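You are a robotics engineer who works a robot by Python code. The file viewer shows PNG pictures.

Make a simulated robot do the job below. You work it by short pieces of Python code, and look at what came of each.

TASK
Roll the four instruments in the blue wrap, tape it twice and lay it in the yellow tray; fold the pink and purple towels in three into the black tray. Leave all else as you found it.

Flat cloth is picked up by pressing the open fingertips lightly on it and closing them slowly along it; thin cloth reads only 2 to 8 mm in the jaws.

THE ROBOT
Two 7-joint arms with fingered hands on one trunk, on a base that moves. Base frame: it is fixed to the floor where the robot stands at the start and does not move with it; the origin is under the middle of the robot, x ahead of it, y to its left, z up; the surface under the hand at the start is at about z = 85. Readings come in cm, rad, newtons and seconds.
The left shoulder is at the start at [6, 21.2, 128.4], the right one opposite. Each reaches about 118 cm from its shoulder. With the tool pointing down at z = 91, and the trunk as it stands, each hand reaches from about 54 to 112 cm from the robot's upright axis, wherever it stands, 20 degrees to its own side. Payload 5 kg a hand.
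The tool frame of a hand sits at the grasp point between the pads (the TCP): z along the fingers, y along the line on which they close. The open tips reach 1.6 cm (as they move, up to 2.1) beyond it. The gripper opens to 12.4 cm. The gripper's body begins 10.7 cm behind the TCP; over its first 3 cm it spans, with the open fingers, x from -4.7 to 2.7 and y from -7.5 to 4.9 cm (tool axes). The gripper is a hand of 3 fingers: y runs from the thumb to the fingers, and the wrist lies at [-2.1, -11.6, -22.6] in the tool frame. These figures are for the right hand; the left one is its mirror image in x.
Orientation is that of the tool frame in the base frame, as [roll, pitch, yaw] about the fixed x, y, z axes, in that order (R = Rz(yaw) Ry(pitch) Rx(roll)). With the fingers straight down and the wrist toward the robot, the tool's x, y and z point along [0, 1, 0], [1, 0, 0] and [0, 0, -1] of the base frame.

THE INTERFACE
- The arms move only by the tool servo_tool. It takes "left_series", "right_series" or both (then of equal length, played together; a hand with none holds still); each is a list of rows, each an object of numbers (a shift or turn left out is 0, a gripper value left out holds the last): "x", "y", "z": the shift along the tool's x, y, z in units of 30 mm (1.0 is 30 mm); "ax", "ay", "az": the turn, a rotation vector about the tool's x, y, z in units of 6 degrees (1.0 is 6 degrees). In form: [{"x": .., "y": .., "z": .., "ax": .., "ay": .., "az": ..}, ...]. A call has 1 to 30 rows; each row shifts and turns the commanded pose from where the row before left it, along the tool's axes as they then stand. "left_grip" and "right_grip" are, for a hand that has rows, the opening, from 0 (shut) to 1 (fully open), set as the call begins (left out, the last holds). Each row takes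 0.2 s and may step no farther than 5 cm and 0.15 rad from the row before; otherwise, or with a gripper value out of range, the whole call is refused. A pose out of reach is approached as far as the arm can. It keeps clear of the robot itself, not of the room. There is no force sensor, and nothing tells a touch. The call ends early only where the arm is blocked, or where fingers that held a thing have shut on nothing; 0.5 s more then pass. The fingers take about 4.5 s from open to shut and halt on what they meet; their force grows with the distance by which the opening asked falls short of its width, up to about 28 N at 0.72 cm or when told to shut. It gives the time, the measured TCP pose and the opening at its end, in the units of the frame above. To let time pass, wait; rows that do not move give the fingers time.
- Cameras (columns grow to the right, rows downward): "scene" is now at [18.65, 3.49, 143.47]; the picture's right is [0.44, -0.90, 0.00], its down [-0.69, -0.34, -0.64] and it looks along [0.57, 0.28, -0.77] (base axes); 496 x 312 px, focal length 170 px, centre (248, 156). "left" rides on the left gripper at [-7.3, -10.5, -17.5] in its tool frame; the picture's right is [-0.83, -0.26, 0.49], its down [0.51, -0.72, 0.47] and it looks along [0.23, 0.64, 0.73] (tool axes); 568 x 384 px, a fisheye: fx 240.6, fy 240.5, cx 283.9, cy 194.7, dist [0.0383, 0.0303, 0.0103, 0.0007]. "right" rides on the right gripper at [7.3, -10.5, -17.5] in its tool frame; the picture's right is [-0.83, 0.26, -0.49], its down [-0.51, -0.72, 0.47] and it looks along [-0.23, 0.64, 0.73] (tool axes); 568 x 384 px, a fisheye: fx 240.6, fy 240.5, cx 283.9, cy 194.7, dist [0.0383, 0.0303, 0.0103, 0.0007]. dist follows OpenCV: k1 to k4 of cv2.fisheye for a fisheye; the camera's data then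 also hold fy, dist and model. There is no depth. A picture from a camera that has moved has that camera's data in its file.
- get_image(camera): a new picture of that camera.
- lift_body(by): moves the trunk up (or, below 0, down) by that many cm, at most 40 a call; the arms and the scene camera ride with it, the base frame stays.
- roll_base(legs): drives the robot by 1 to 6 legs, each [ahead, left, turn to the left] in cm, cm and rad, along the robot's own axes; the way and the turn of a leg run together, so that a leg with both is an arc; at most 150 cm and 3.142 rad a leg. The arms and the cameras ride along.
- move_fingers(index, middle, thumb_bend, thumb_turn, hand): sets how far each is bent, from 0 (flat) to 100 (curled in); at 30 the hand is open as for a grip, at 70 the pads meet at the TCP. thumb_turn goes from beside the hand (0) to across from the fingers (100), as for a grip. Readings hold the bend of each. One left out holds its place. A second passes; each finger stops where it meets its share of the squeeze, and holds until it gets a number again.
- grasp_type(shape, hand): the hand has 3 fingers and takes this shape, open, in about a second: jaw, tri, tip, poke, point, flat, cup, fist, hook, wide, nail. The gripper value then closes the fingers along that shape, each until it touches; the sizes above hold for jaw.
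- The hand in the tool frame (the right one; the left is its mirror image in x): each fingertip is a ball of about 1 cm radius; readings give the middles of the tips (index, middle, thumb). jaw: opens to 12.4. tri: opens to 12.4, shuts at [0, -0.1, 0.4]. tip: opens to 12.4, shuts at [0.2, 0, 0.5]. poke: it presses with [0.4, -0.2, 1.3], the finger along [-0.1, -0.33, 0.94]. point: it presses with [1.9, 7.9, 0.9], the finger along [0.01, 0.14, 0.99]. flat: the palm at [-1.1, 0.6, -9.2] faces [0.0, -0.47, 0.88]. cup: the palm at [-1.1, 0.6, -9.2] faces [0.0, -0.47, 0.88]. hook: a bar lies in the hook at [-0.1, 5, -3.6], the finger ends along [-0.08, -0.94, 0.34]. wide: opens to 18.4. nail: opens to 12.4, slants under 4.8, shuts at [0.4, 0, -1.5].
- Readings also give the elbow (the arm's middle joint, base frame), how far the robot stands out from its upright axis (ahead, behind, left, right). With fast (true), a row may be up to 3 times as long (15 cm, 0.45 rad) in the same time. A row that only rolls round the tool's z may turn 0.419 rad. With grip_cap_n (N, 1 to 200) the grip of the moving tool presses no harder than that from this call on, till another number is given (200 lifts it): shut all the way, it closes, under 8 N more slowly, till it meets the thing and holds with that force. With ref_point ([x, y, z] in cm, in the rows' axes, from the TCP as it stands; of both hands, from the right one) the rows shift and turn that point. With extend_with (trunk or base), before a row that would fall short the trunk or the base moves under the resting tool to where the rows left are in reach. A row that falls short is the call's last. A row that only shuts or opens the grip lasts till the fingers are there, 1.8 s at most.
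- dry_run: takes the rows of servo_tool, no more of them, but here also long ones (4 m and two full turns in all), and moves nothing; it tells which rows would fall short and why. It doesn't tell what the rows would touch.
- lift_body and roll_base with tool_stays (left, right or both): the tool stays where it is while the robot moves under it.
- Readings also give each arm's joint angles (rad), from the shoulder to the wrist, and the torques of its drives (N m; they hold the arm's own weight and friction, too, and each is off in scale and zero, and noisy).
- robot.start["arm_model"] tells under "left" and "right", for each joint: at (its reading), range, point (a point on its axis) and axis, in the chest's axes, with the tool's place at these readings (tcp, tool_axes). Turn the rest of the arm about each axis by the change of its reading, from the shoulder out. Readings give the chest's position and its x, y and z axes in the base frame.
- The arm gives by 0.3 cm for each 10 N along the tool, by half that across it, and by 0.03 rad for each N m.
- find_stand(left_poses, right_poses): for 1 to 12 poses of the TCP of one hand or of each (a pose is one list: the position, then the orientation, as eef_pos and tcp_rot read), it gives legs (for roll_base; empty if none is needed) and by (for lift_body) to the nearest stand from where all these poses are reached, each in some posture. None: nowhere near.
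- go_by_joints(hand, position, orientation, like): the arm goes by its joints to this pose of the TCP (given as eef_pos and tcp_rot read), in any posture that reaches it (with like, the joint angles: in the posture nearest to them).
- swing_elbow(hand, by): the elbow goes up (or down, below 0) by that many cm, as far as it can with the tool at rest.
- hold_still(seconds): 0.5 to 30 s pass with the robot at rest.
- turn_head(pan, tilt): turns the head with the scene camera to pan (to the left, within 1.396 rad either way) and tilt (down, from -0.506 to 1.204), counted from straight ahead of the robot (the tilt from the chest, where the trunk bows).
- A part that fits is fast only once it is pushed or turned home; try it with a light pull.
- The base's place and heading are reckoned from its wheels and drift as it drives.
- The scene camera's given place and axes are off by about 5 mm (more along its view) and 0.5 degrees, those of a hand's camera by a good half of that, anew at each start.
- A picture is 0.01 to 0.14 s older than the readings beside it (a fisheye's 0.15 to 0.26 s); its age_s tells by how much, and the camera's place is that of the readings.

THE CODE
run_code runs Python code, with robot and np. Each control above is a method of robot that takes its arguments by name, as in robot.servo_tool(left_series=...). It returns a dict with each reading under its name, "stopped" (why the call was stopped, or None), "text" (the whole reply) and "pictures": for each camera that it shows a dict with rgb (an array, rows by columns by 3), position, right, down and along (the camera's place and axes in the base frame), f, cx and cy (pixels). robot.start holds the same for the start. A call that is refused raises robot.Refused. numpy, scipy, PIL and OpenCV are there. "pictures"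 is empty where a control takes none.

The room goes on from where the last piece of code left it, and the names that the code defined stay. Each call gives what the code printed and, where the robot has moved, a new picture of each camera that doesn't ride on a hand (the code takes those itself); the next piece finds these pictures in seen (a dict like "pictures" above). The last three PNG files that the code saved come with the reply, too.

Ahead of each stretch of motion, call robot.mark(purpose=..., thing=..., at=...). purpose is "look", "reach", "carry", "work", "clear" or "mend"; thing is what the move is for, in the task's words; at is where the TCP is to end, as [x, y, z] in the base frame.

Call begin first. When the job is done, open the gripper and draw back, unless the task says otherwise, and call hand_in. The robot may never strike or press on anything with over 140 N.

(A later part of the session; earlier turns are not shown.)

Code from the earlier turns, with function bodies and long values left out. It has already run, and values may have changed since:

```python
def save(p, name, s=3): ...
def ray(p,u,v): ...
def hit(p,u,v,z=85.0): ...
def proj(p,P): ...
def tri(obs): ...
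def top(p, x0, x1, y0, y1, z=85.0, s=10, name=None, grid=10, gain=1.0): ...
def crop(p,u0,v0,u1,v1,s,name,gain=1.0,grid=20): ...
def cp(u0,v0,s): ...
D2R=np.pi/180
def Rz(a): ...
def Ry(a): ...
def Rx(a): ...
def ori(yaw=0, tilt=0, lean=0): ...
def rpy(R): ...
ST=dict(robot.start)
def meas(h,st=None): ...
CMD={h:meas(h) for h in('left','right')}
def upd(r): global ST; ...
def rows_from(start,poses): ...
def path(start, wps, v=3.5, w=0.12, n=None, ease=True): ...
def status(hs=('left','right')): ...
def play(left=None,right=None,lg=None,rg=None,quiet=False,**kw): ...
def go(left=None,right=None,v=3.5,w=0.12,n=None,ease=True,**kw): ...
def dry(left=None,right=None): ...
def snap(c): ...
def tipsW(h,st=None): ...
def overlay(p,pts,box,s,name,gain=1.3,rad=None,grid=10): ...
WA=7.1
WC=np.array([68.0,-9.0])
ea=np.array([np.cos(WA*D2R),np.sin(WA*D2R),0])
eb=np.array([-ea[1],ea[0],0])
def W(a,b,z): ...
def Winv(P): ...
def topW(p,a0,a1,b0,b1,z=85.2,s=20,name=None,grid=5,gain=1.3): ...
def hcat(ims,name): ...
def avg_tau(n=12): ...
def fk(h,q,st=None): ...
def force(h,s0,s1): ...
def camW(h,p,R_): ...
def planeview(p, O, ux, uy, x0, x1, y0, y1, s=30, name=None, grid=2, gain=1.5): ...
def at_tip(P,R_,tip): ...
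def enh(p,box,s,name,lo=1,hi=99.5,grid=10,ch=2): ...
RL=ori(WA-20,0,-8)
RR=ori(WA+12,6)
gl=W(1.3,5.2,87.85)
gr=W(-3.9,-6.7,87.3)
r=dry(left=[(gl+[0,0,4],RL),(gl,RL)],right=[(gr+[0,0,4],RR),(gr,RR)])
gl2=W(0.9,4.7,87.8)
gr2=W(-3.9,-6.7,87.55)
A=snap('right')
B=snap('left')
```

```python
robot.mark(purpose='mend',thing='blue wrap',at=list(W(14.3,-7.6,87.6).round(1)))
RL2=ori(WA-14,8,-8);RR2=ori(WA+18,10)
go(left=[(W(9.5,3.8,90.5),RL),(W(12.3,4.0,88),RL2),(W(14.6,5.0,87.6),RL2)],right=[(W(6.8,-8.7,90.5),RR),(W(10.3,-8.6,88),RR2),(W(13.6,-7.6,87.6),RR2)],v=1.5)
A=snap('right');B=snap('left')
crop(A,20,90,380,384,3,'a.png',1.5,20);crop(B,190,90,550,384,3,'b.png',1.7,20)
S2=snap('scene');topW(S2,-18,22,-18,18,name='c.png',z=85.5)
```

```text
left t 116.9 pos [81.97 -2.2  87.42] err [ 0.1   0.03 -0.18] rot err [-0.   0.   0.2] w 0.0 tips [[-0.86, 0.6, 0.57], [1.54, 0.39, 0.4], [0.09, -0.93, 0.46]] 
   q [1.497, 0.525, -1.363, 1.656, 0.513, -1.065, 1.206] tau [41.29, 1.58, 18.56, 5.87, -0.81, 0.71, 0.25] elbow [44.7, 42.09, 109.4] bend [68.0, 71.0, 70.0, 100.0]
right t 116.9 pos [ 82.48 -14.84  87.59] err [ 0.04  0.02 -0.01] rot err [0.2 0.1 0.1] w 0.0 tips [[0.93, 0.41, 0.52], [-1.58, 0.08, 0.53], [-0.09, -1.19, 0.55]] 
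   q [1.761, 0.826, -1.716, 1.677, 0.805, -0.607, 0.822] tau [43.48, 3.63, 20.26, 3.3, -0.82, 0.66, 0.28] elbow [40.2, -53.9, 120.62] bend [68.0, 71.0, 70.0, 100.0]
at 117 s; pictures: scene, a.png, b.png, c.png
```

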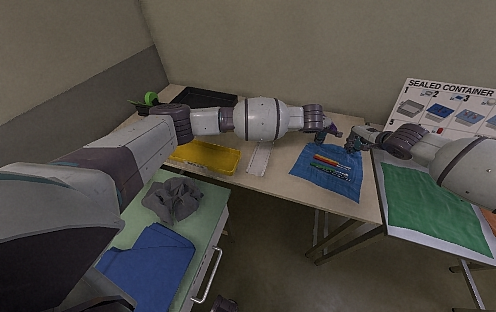

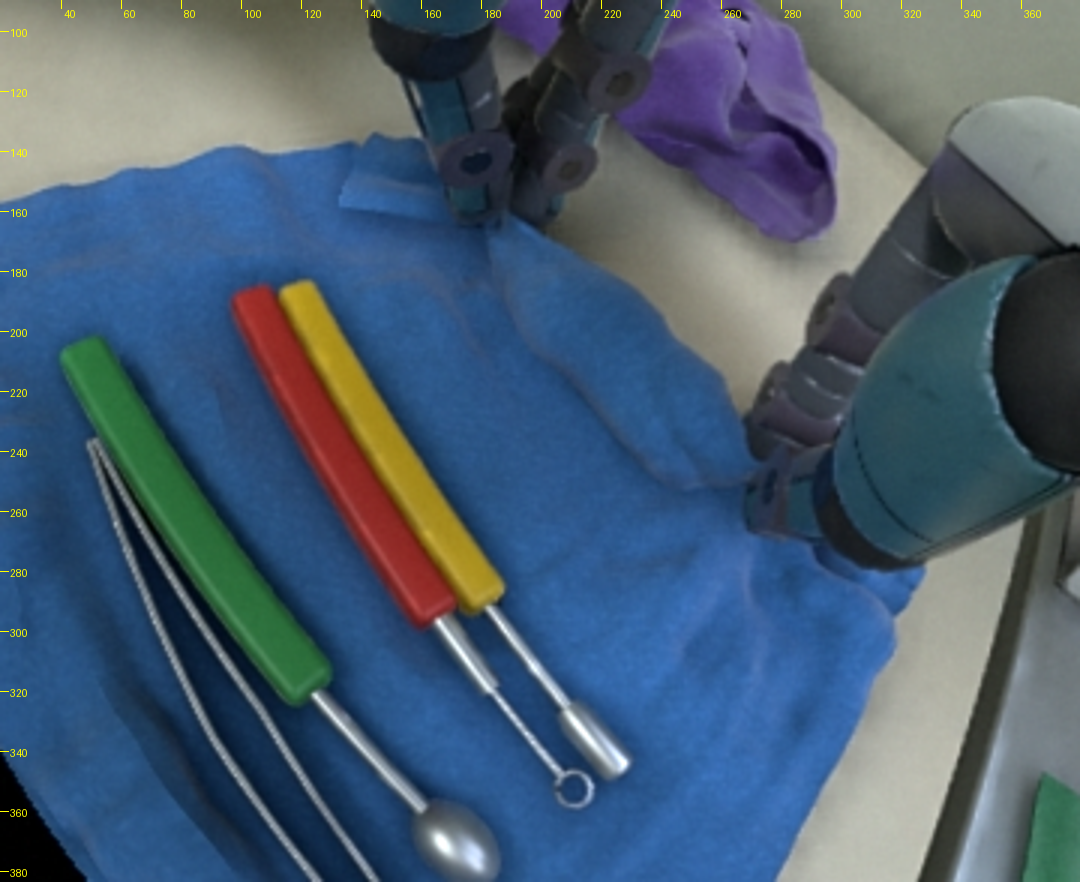

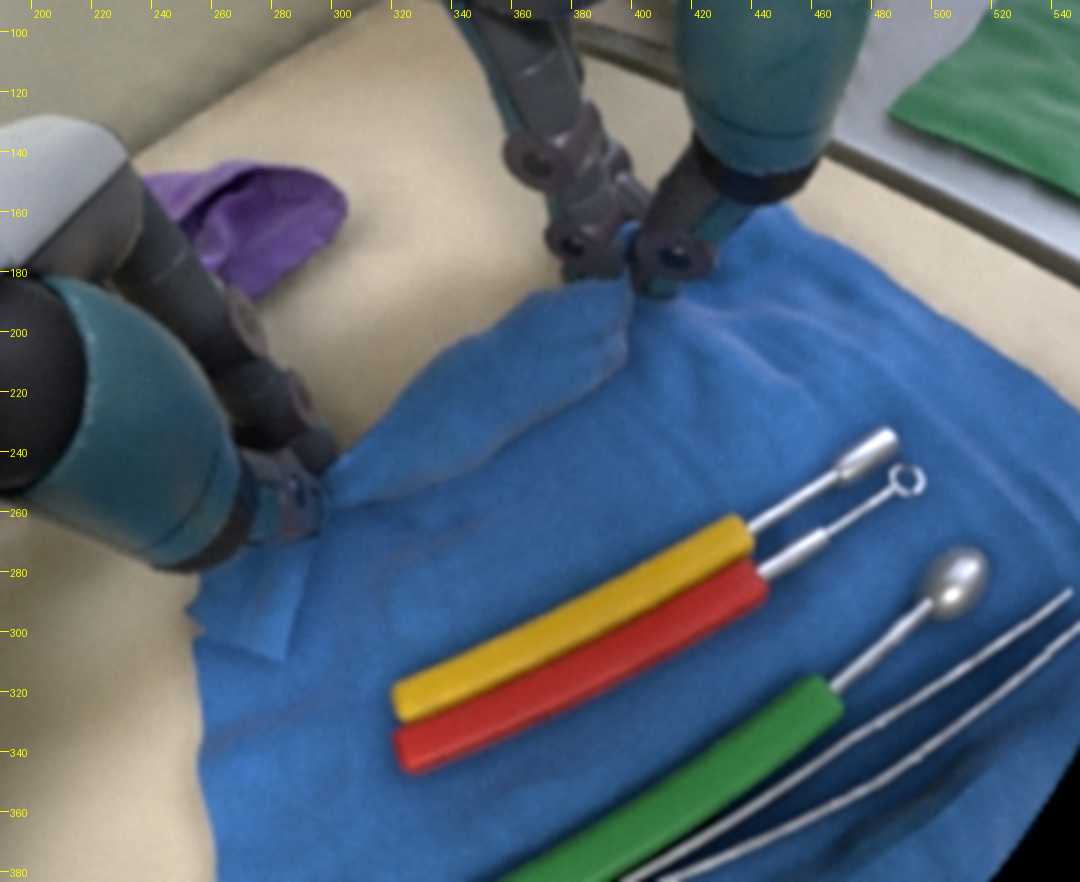

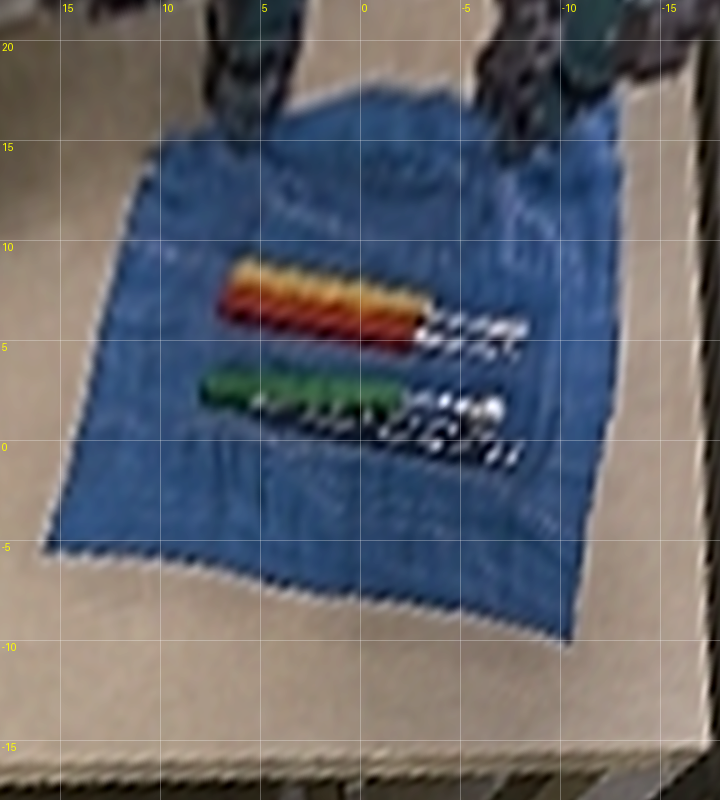

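```python
robot.mark(purpose='clear',thing='blue wrap',at=list(W(6,-2,94).round(1)))
go(left=[(W(15.2,5.5,87.5),RL2)],right=[(W(14.4,-7.7,87.5),RR2)],n=5,lg=0.25,rg=0.25,quiet=True)
Lpark=(W(5,24,94),ori(WA-42,15))
go(left=[(W(15.4,6.5,90.5),RL2),(W(12,15,94),ori(WA-25,12,-4)),Lpark],right=[(W(14.5,-7.7,90.5),RR2),(W(11,-5.5,94),ori(WA+5,5)),(W(5.5,-2,94),ori(WA-9,0))],v=2.6,rg=0.33)
A=snap('right');B=snap('left')
save(A,'a.png',2);save(B,'b.png',2)
hcat([topW(A,-14,22,-18,18,z=85.5),topW(B,-14,22,-18,18,z=85.5)],'c.png')
```

```text
left t 121.5 pos [70.09 15.47 93.97] err [ 0.09  0.04 -0.03] rot err [0.1 0.1 0. ] w 3.06 tips [[-0.86, 2.5, 0.52], [1.67, 2.54, 0.37], [0.0, -2.7, 0.4]] 
   q [1.569, 1.072, -1.438, 2.051, 0.803, -0.651, 0.642] tau [30.91, 8.41, 17.36, 3.42, -0.31, 1.09, 0.22] elbow [30.19, 61.52, 118.5] bend [60.0, 61.0, 60.0, 100.0]
right t 121.5 pos [ 73.74 -10.39  94.04] err [ 0.03 -0.09  0.04] rot err [0. 0. 0.] w 3.9 tips [[0.81, 2.99, 0.55], [-1.62, 2.97, 0.51], [0.03, -3.11, 0.41]] 
   q [1.847, 0.757, -1.67, 1.941, 0.777, -1.255, 1.381] tau [44.31, 0.6, 19.46, 2.71, -1.65, 0.35, 0.18] elbow [42.91, -51.51, 123.3] bend [57.0, 57.0, 58.0, 100.0]
at 121 s; pictures: scene, a.png, b.png, c.png
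```

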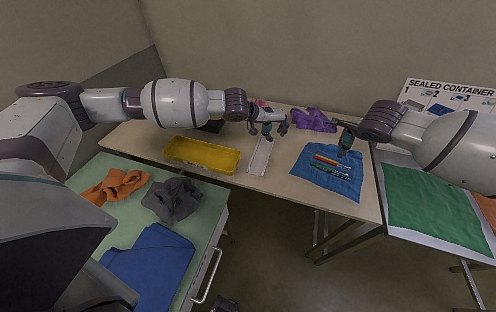

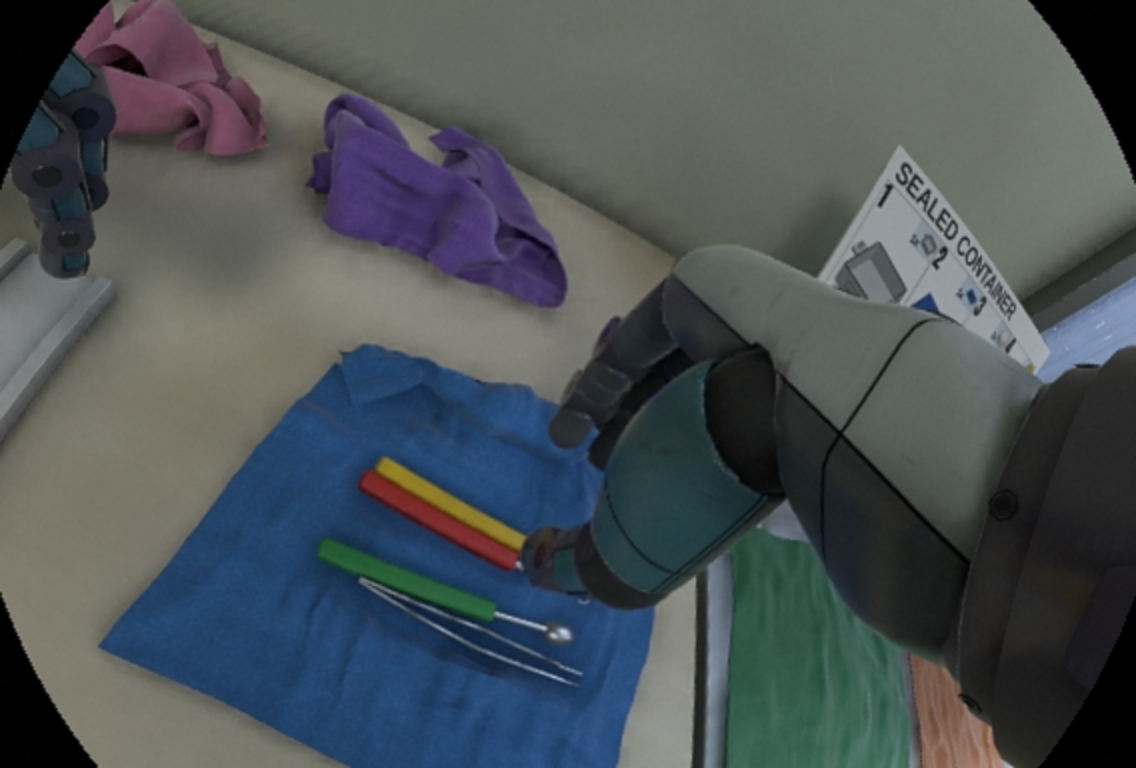

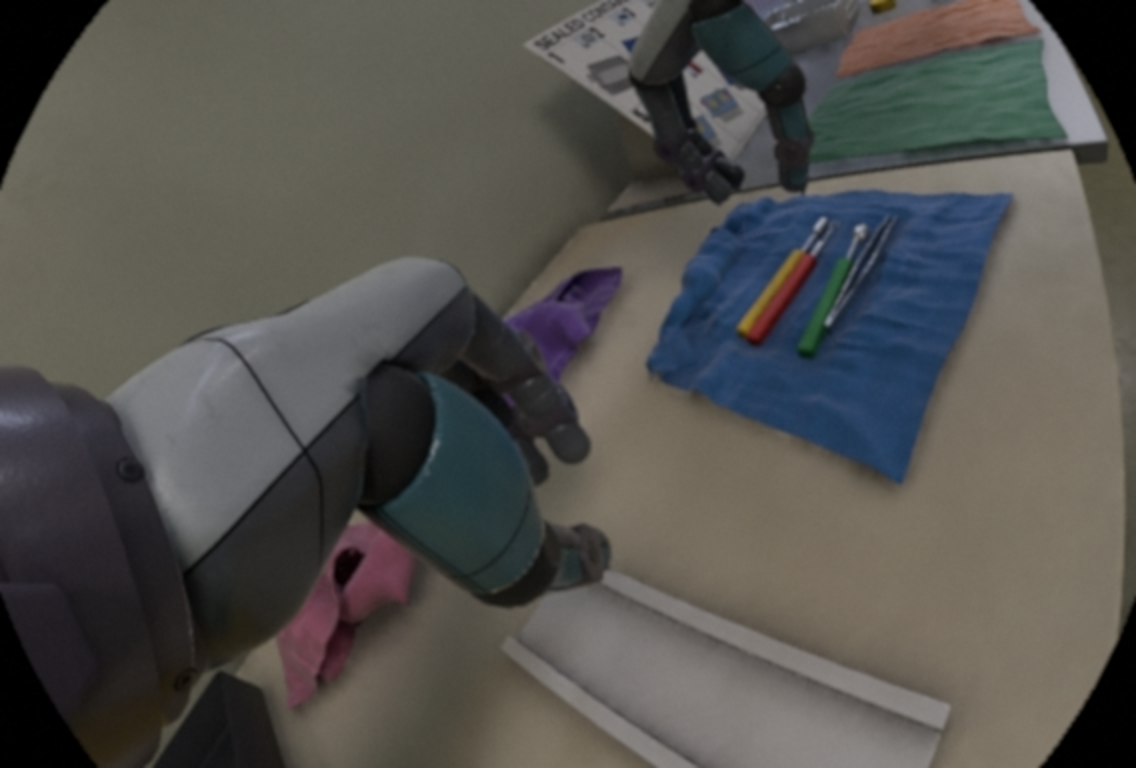

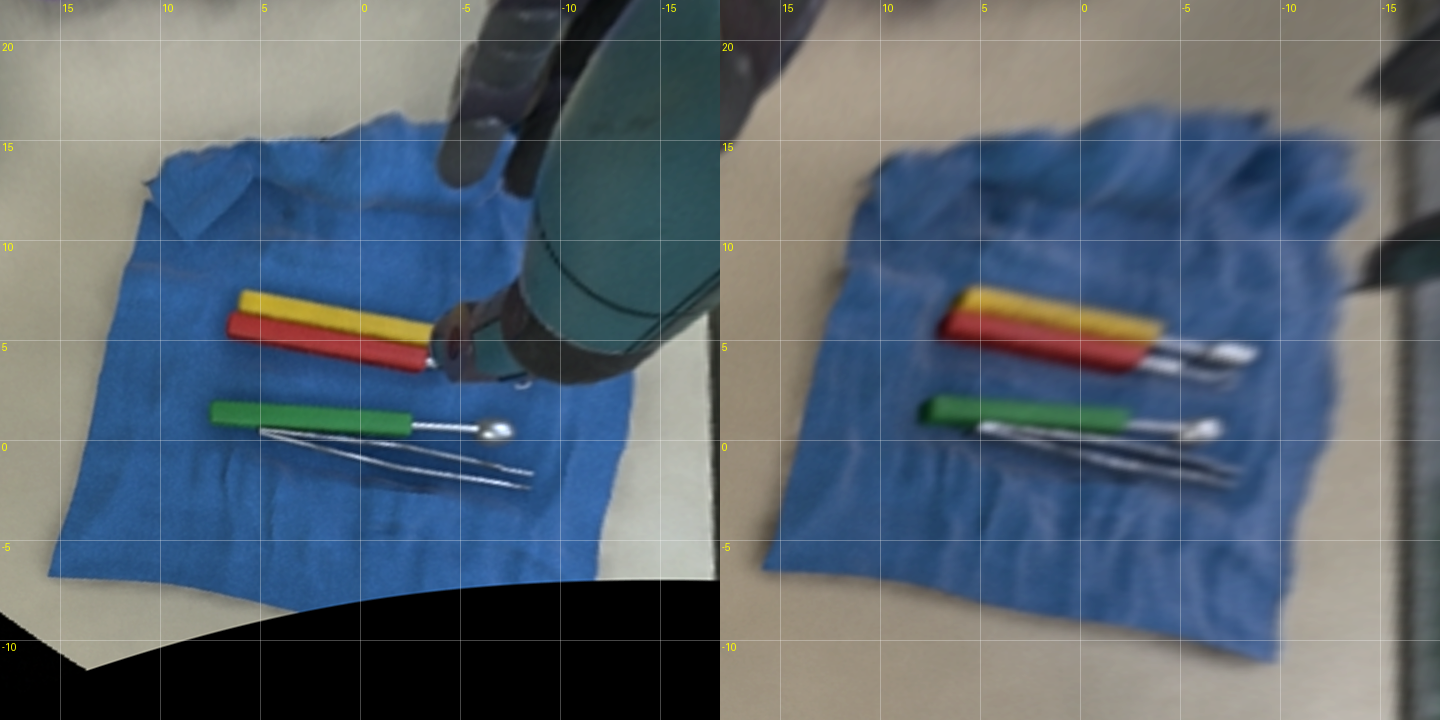

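```python
g=W(5.65,1.2,86.72);Rg=ori(WA-10.7,-0.5)
robot.mark(purpose='reach',thing='red and yellow instruments',at=list(g.round(1)))
go(right=[(g+[0,0,2.5],Rg),(g,Rg)],v=1.8,rg=0.25)
A=snap('right');crop(A,170,150,400,340,4,'a.png',1.5,20)
play(right=[CMD['right']]*2,rg=0,grip_cap_n=6)
A=snap('right');crop(A,170,150,400,340,4,'b.png',1.5,20)
B=snap('left');crop(B,330,80,520,250,6,'c.png',1.7,10)
```

```text
right t 123.3 pos [73.55 -7.12 86.77] err [ 0.09 -0.01  0.05] rot err [-0.2  0.   0.2] w 3.19 tips [[0.87, 2.48, 0.46], [-1.56, 2.49, 0.52], [-0.01, -2.72, 0.25]] 
   q [1.758, 0.668, -1.71, 1.869, 0.672, -1.244, 1.475] tau [42.55, 0.56, 19.29, 2.7, -1.71, 0.24, 0.05] elbow [44.7, -48.12, 119.4] bend [60.0, 60.0, 60.0, 100.0]
right t 128.7 pos [73.49 -7.13 86.94] err [ 0.03 -0.02  0.22] rot err [-0.1 -0.   0.2] w 1.74 tips [[0.88, 1.59, 0.48], [-1.66, 1.6, 0.59], [-0.1, -2.05, 0.28]] 
   q [1.759, 0.67, -1.709, 1.871, 0.675, -1.246, 1.473] tau [41.54, 1.29, 17.75, 3.04, -1.52, 0.09, 0.21] elbow [44.7, -48.12, 119.4] bend [66.0, 66.0, 64.0, 100.0]
at 130 s; pictures: scene, a.png, b.png, c.png
```

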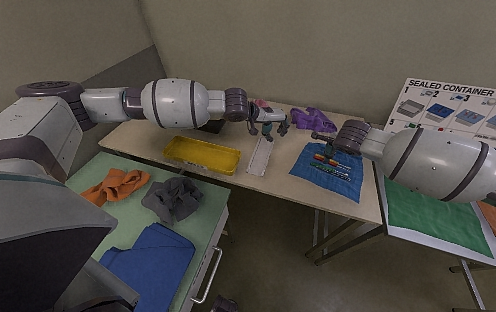

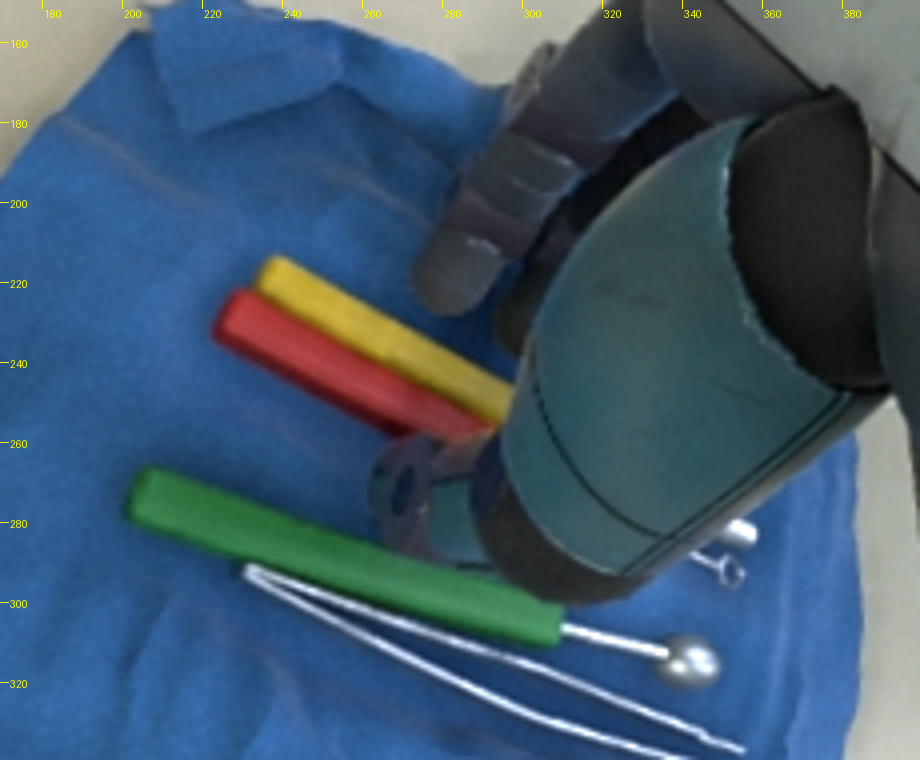

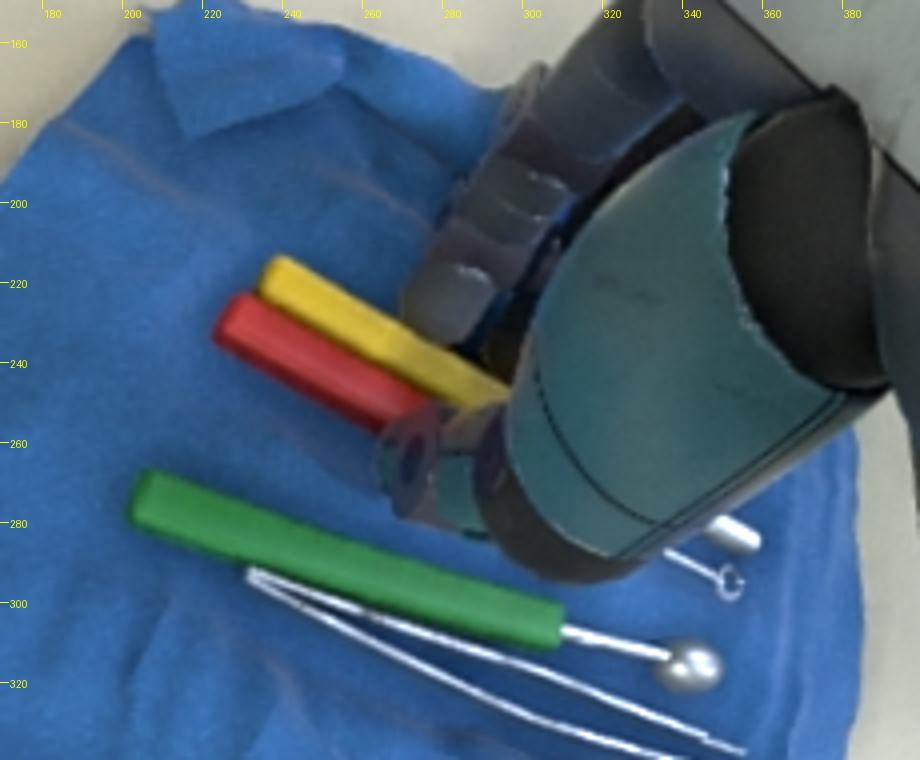

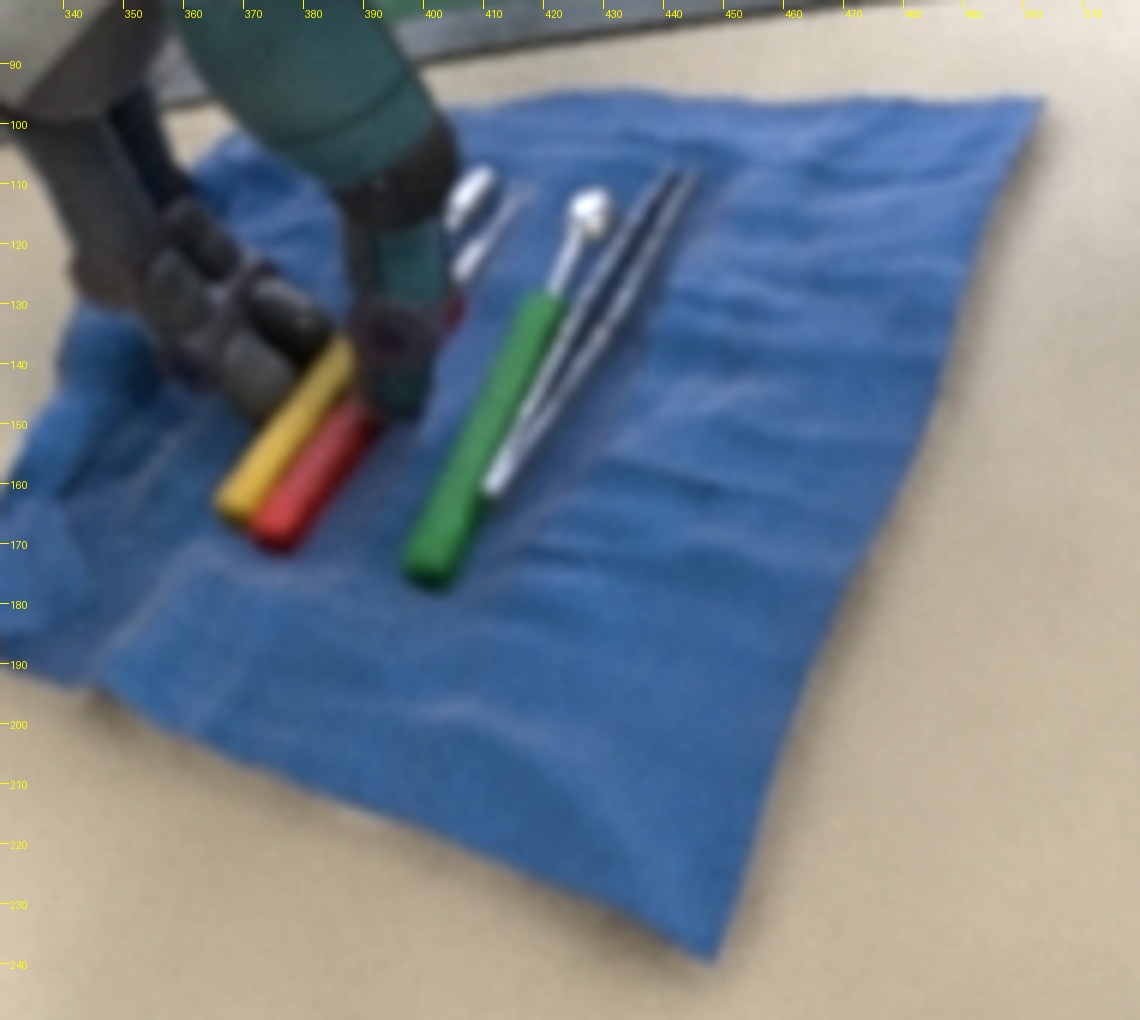

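```python
robot.mark(purpose='mend',thing='red and yellow instruments',at=list(W(5.7,1.2,86.4).round(1)))
play(right=[(W(5.7,1.2,86.9),Rg),(W(5.7,1.2,86.8),Rg),(W(5.7,1.2,86.6),Rg),(W(5.7,1.2,86.38),Rg)],rg=0.215)
play(right=[CMD['right']]*2,rg=0,grip_cap_n=8)
if ST['right_gripper_width']>1.85:
    robot.mark(purpose='carry',thing='red and yellow instruments',at=list(W(0.55,1.9,87.8).round(1)))
    go(right=[(W(5.7,1.2,88.4),Rg)],n=3)
A=snap('right');crop(A,170,150,400,340,4,'b.png',1.5,20)
B=snap('left');crop(B,330,80,520,250,6,'c.png',1.7,10)
```

```text
right t 131.2 pos [73.53 -7.13 86.43] err [ 0.02 -0.03  0.05] rot err [-0.2 -0.1  0.2] w 2.65 tips [[0.81, 2.03, 0.5], [-1.55, 2.22, 0.52], [0.02, -2.52, 0.34]] 
   q [1.751, 0.668, -1.71, 1.868, 0.667, -1.241, 1.475] tau [41.26, 2.47, 18.62, 2.64, -1.53, 0.14, 0.42] elbow [44.7, -48.01, 119.09] bend [63.0, 62.0, 61.0, 100.0]
right t 132.3 pos [73.53 -7.13 86.45] err [ 0.02 -0.03  0.07] rot err [-0.1 -0.   0.2] w 1.87 tips [[0.84, 1.83, 0.51], [-1.59, 1.73, 0.51], [-0.02, -2.11, 0.45]] 
   q [1.752, 0.668, -1.71, 1.866, 0.668, -1.241, 1.475] tau [41.78, 1.93, 17.86, 3.18, -1.64, 0.14, 0.24] elbow [44.72, -48.01, 119.2] bend [65.0, 65.0, 64.0, 100.0]
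right t 133.4 pos [73.55 -7.11 88.35] err [ 0.04 -0.01 -0.05] rot err [-0.2 -0.1  0.2] w 1.16 tips [[0.86, 1.46, 0.48], [-1.68, 1.47, 0.32], [-0.03, -1.56, 0.3]] 
   q [1.768, 0.675, -1.691, 1.883, 0.693, -1.264, 1.461] tau [42.94, 2.39, 19.62, 4.0, -1.94, 0.25, 0.24] elbow [44.7, -48.3, 119.9] bend [67.0, 67.0, 66.0, 100.0]
at 134 s; pictures: scene, b.png, c.png
```

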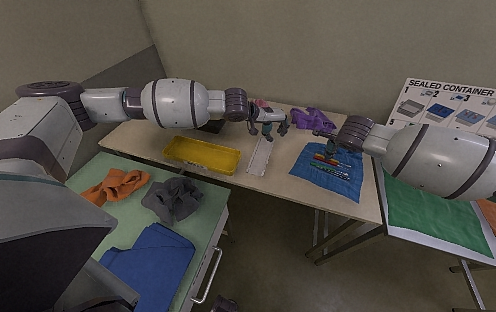

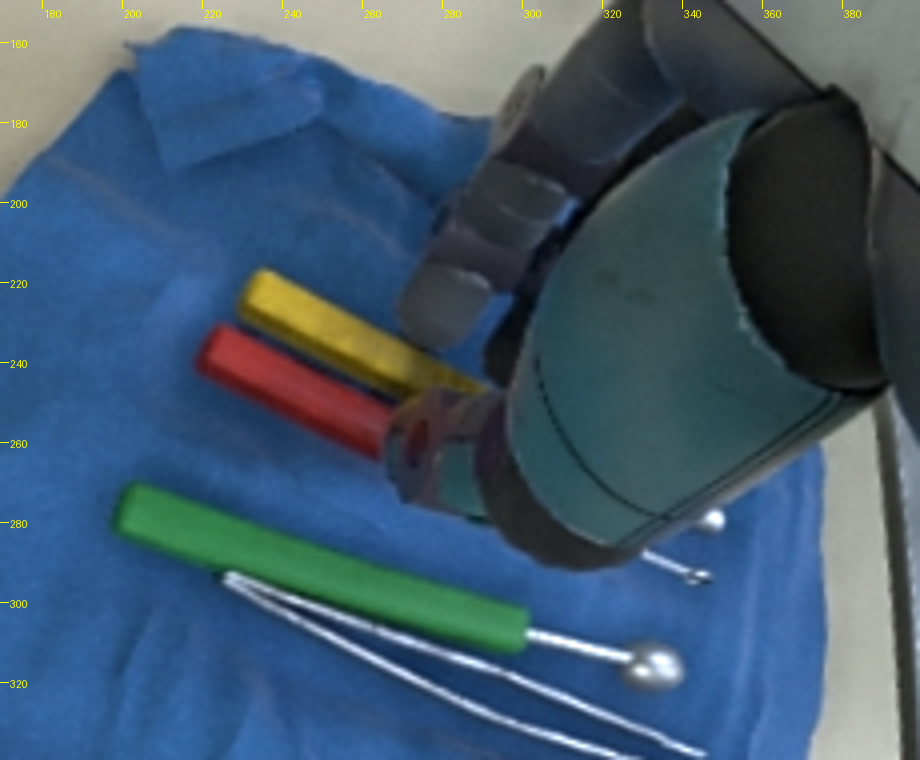

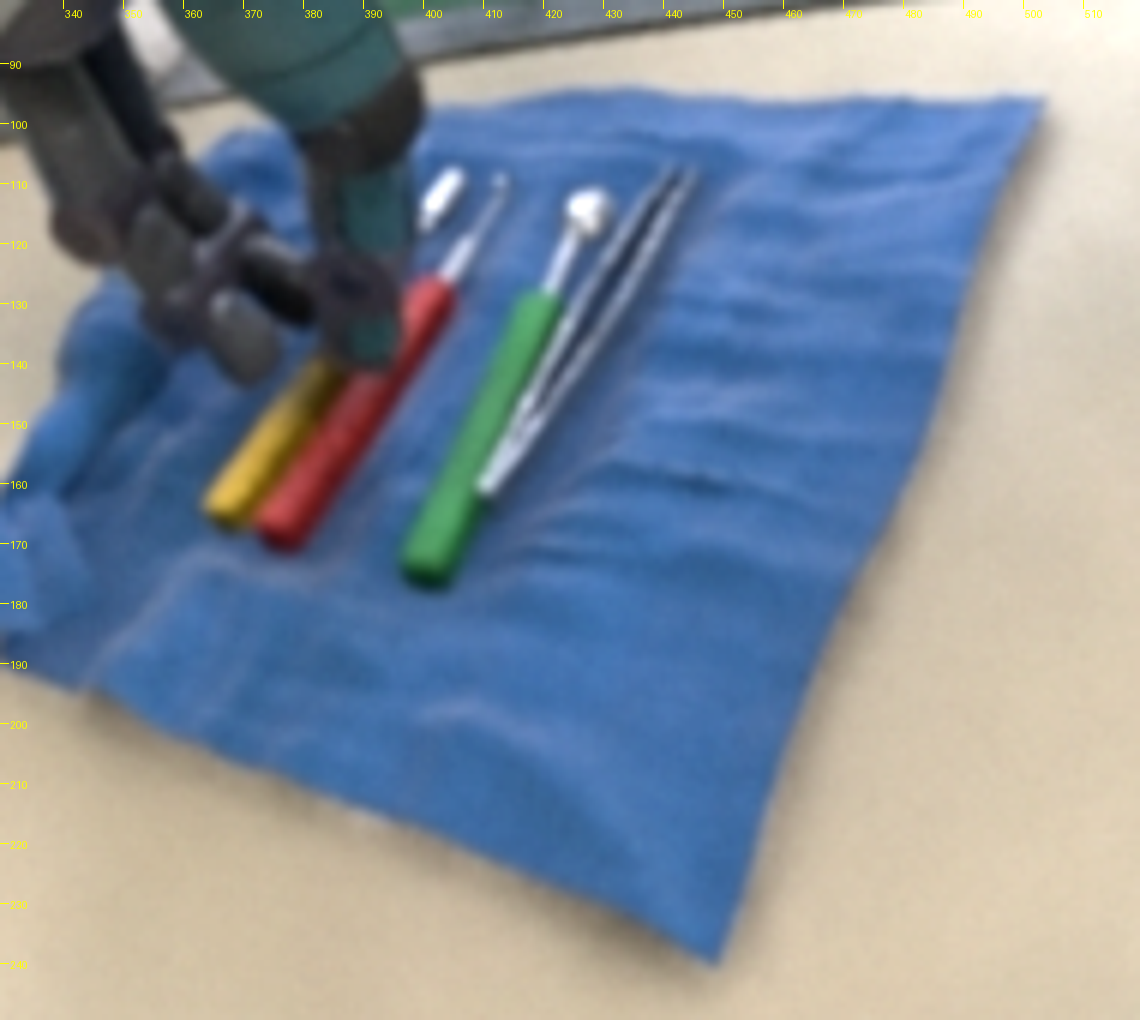

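```python
f=cp(170,150,4)
for nm,uv in {'Y butt':(258,290),'R butt':(217,346),'G butt':(128,504),'G neck':(528,630),'Y tip':(722,521),'R ring':(700,577),'T butt':(226,578),'T tip far':(704,753)}.items(): print(nm,Winv(hit(A,*f(*uv),85.6)).round(2))
hcat([topW(A,-12,18,-16,18,z=85.7,s=21),topW(B,-12,18,-16,18,z=85.7,s=21)],'c.png')
```

```text
Y butt [ 7.41  5.65 85.6 ]
R butt [ 5.67  6.28 85.6 ]
G butt [ 1.52  7.31 85.6 ]
G neck [ 0.93 -2.73 85.6 ]
Y tip [ 5.08 -9.18 85.6 ]
R ring [ 3.25 -8.33 85.6 ]
T butt [ 0.56  4.9  85.6 ]
T tip far [-1.63 -8.63 85.6 ]
at 134 s; pictures: c.png
```

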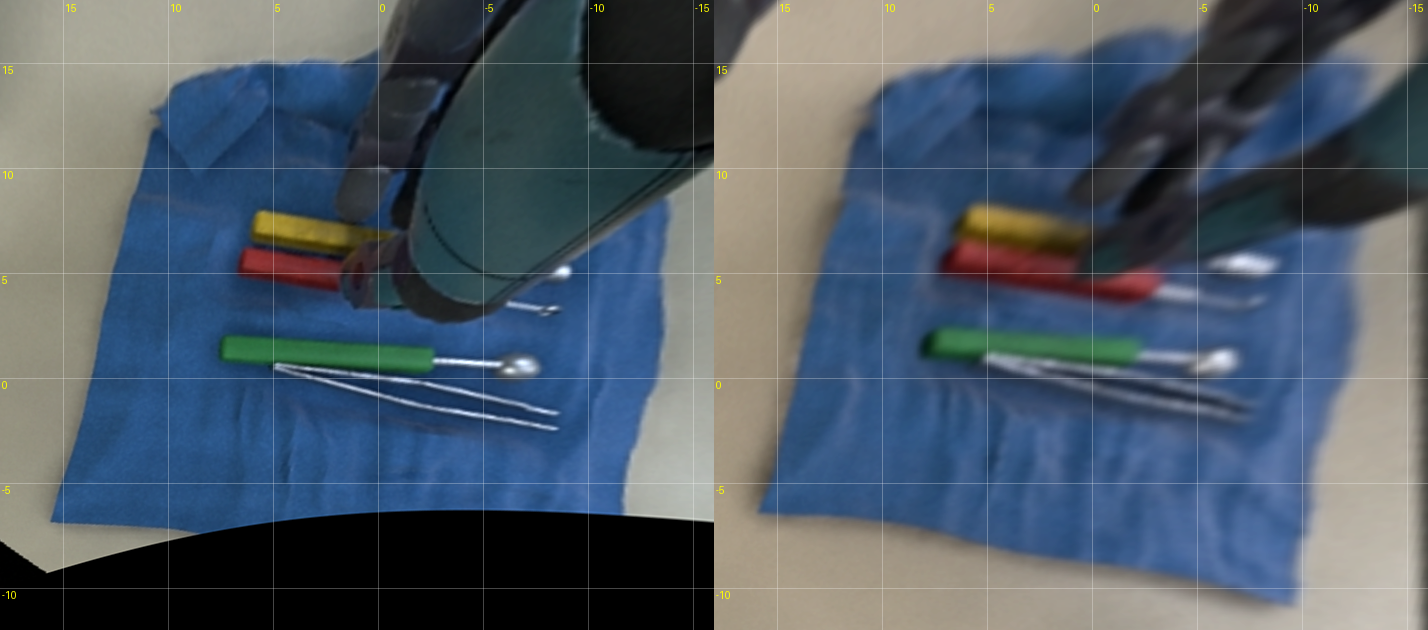

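```python
Ra=ori(WA-9,-5);Rb=ori(WA-9,-2.3)
robot.mark(purpose='work',thing='red and yellow instruments',at=list(W(8.0,1.7,86.5).round(1)))
go(right=[(W(8.5,1.4,88.7),ori(WA-10,-3)),(W(9.9,1.4,88),Ra),(W(9.9,1.4,86.5),Ra)],v=1.4,rg=0.04,grip_cap_n=12)
go(right=[(W(8.0,1.7,86.5),Rb)],n=7,ease=False,rg=0.335)
A=snap('right');crop(A,150,150,400,360,4,'b.png',1.5,20)
B=snap('left');crop(B,310,80,520,250,6,'c.png',1.7,10)
```

```text
right t 135.2 pos [77.74 -6.47 86.57] err [ 0.09 -0.08  0.07] rot err [-0.1  0.   0. ] w 0.49 tips [[0.87, 1.05, 0.53], [-1.58, 1.16, 0.46], [-0.04, -1.39, 0.34]] 
   q [1.778, 0.607, -1.695, 1.705, 0.822, -1.18, 1.328] tau [44.5, 1.23, 18.58, 2.16, -1.45, 0.27, 0.37] elbow [46.41, -45.59, 119.9] bend [69.0, 69.0, 68.0, 100.0]
right t 137.1 pos [75.81 -6.35 86.59] err [ 0.08 -0.03  0.09] rot err [0. 0. 0.] w 4.1 tips [[0.95, 3.02, 0.61], [-1.56, 2.99, 0.55], [0.0, -3.05, 0.28]] 
   q [1.761, 0.635, -1.696, 1.785, 0.737, -1.201, 1.396] tau [41.55, 0.86, 16.95, 4.29, -1.05, 0.26, 0.03] elbow [45.59, -46.71, 119.39] bend [57.0, 57.0, 56.0, 100.0]
at 137 s; pictures: scene, b.png, c.png
```

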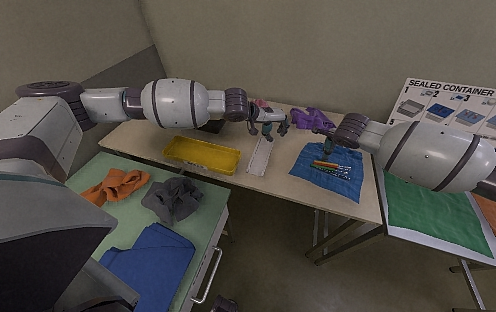

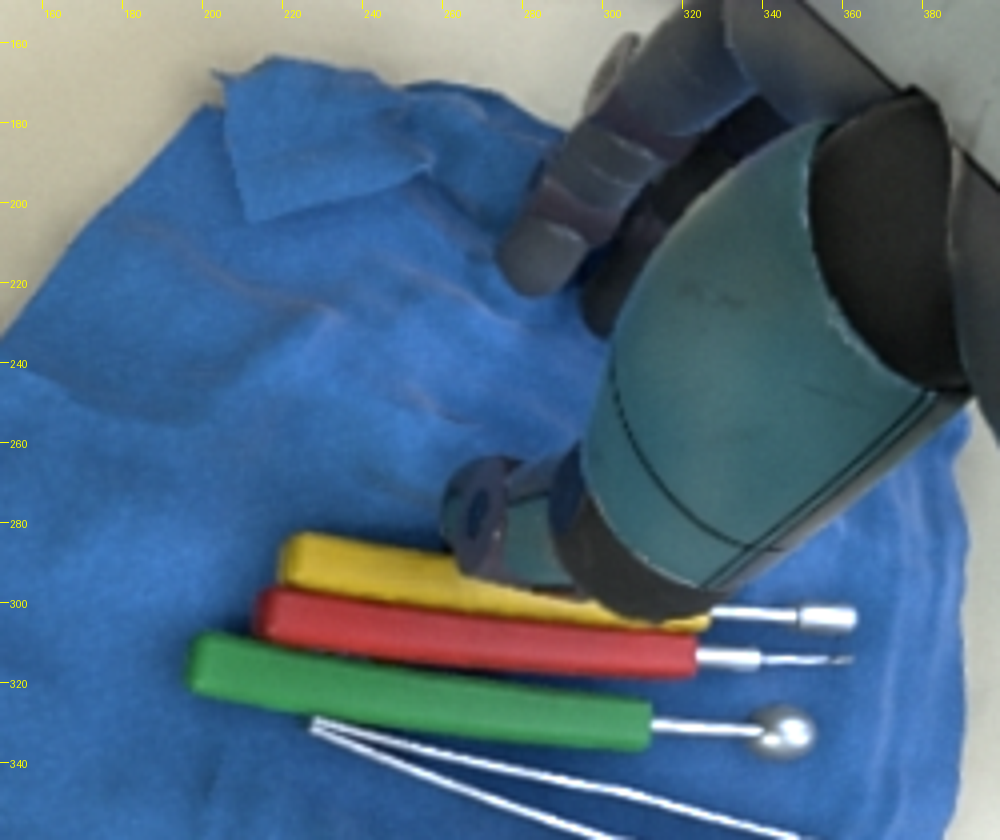

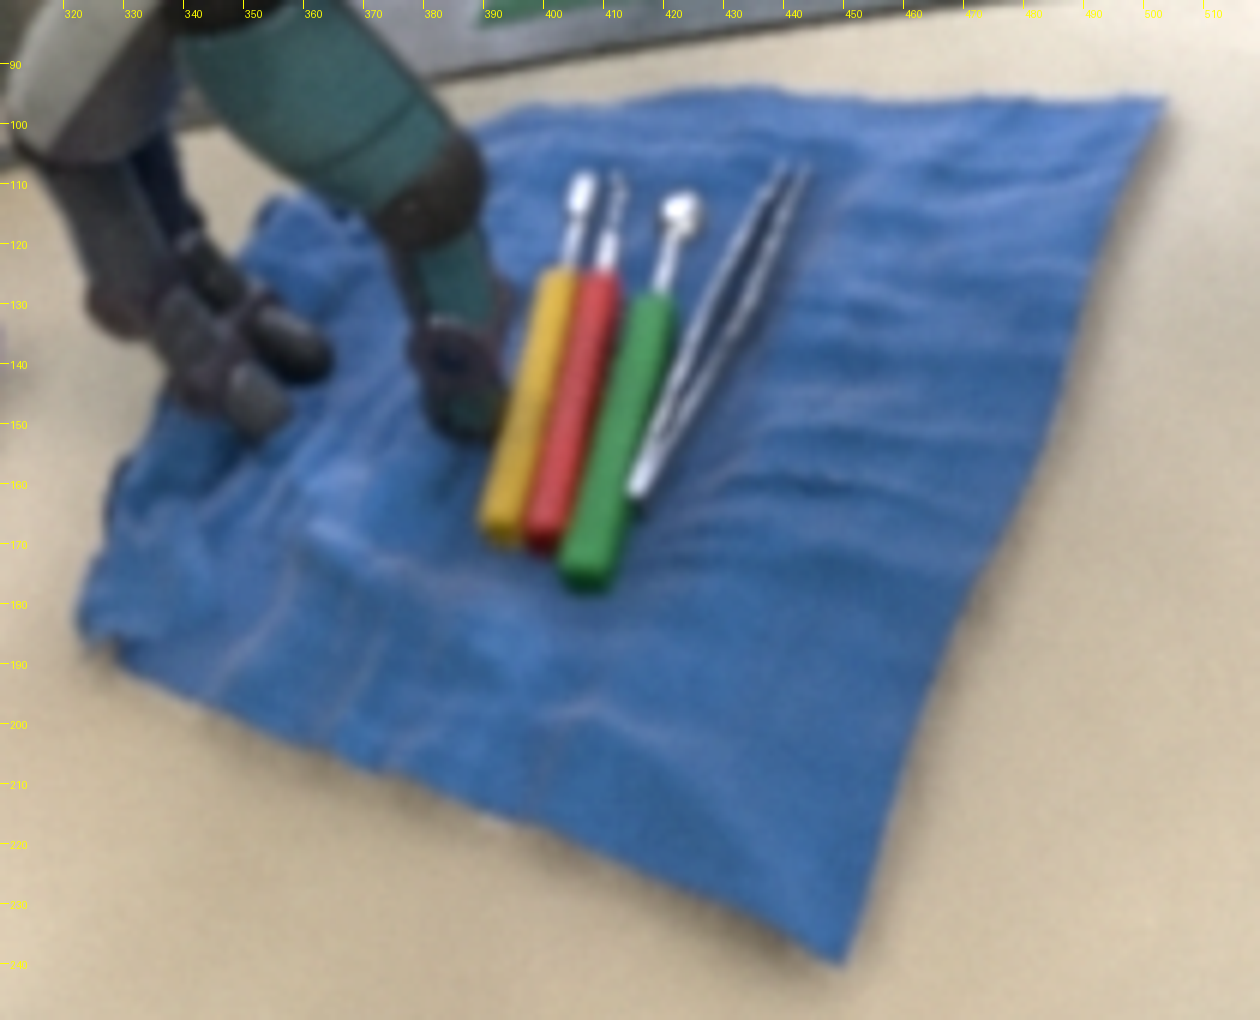

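```python
def setW(C,ang):
    global WC,WA,ea,eb
    WC=np.array(C[:2],float);WA=ang;ea=np.array([np.cos(WA*D2R),np.sin(WA*D2R),0]);eb=np.array([-ea[1],ea[0],0])
setW(W(-1.0,1.2,0),-1.8);print(WC)
Rn=ori(WA,-0.8)
tl=W(-5.1,10.6,88.0);tr=W(-5.1,-11.3,88.0)
r=dry(left=[(tl,Rn),(tl-[0,0,1.6],Rn)],right=[(tr,Rn),(tr-[0,0,1.6],Rn)])
robot.mark(purpose='reach',thing='blue wrap',at=list(W(-5.1,-11.3,86.4).round(1)))
p0=CMD['right'][0];l0=CMD['left'][0]
go(left=[(W(0,17,93.5),ori(WA-14,6)),(tl+[0,0.5,2.5],Rn),(tl,Rn)],
   right=[(p0+[0.4,0,2.5],Rb),(W(3,-5,91.5),Rn),(tr+[0.5,0.3,2.3],Rn),(tr,Rn)],v=2.6,lg=0.205,rg=0.205)
A=snap('right');B=snap('left')
hcat([topW(A,-12,20,-18,18,z=85.3),topW(B,-12,20,-18,18,z=85.3)],'c.png')
print(Winv(tipsW('left')).round(1),Winv(tipsW('right')).round(1))
save(A,'a.png',2);save(B,'b.png',2)
```

```text
[66.85934629 -7.93280315]
every row is in reach
left fingertips at the last pose, as now bent (base frame): [[64.6, 1.9, 85.7], [64.7, 4.4, 85.9], [59.5, 2.9, 85.9]]
right fingertips at the last pose, as now bent (base frame): [[64.5, -18.3, 85.9], [64.4, -20.8, 85.9], [58.4, -19.0, 86.1]]
left t 139.9 pos [62.13  2.82 87.93] err [ 0.04 -0.   -0.07] rot err [ 0.3  0.3 -0. ] w 2.55 tips [[-0.89, 2.16, 0.49], [1.68, 2.31, 0.51], [-0.01, -2.47, 0.34]] 
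   q [1.487, 0.677, -1.445, 2.129, 0.538, -1.501, 1.395] tau [32.17, 4.32, 16.73, 5.74, -1.05, 0.32, 0.21] elbow [41.22, 48.4, 110.28] bend [62.0, 61.0, 62.0, 100.0]
right t 139.9 pos [ 61.51 -19.04  88.05] err [0.1  0.03 0.05] rot err [ 0.   0.2 -0.1] w 2.46 tips [[0.95, 2.2, 0.57], [-1.56, 2.2, 0.55], [0.0, -2.39, 0.39]] 
   q [1.733, 1.025, -1.733, 2.217, 0.604, -1.223, 1.454] tau [32.04, 2.88, 17.26, 5.44, -1.59, 0.46, 0.08] elbow [32.89, -60.2, 121.2] bend [62.0, 62.0, 63.0, 100.0]
[[-2.9  9.7 87.4]
 [-2.8 12.3 87.4]
 [-7.5 10.6 87.6]] [[ -2.8 -10.3  87.4]
 [ -2.8 -12.8  87.5]
 [ -7.4 -11.3  87.7]]
at 140 s; pictures: scene, c.png, a.png, b.png
```

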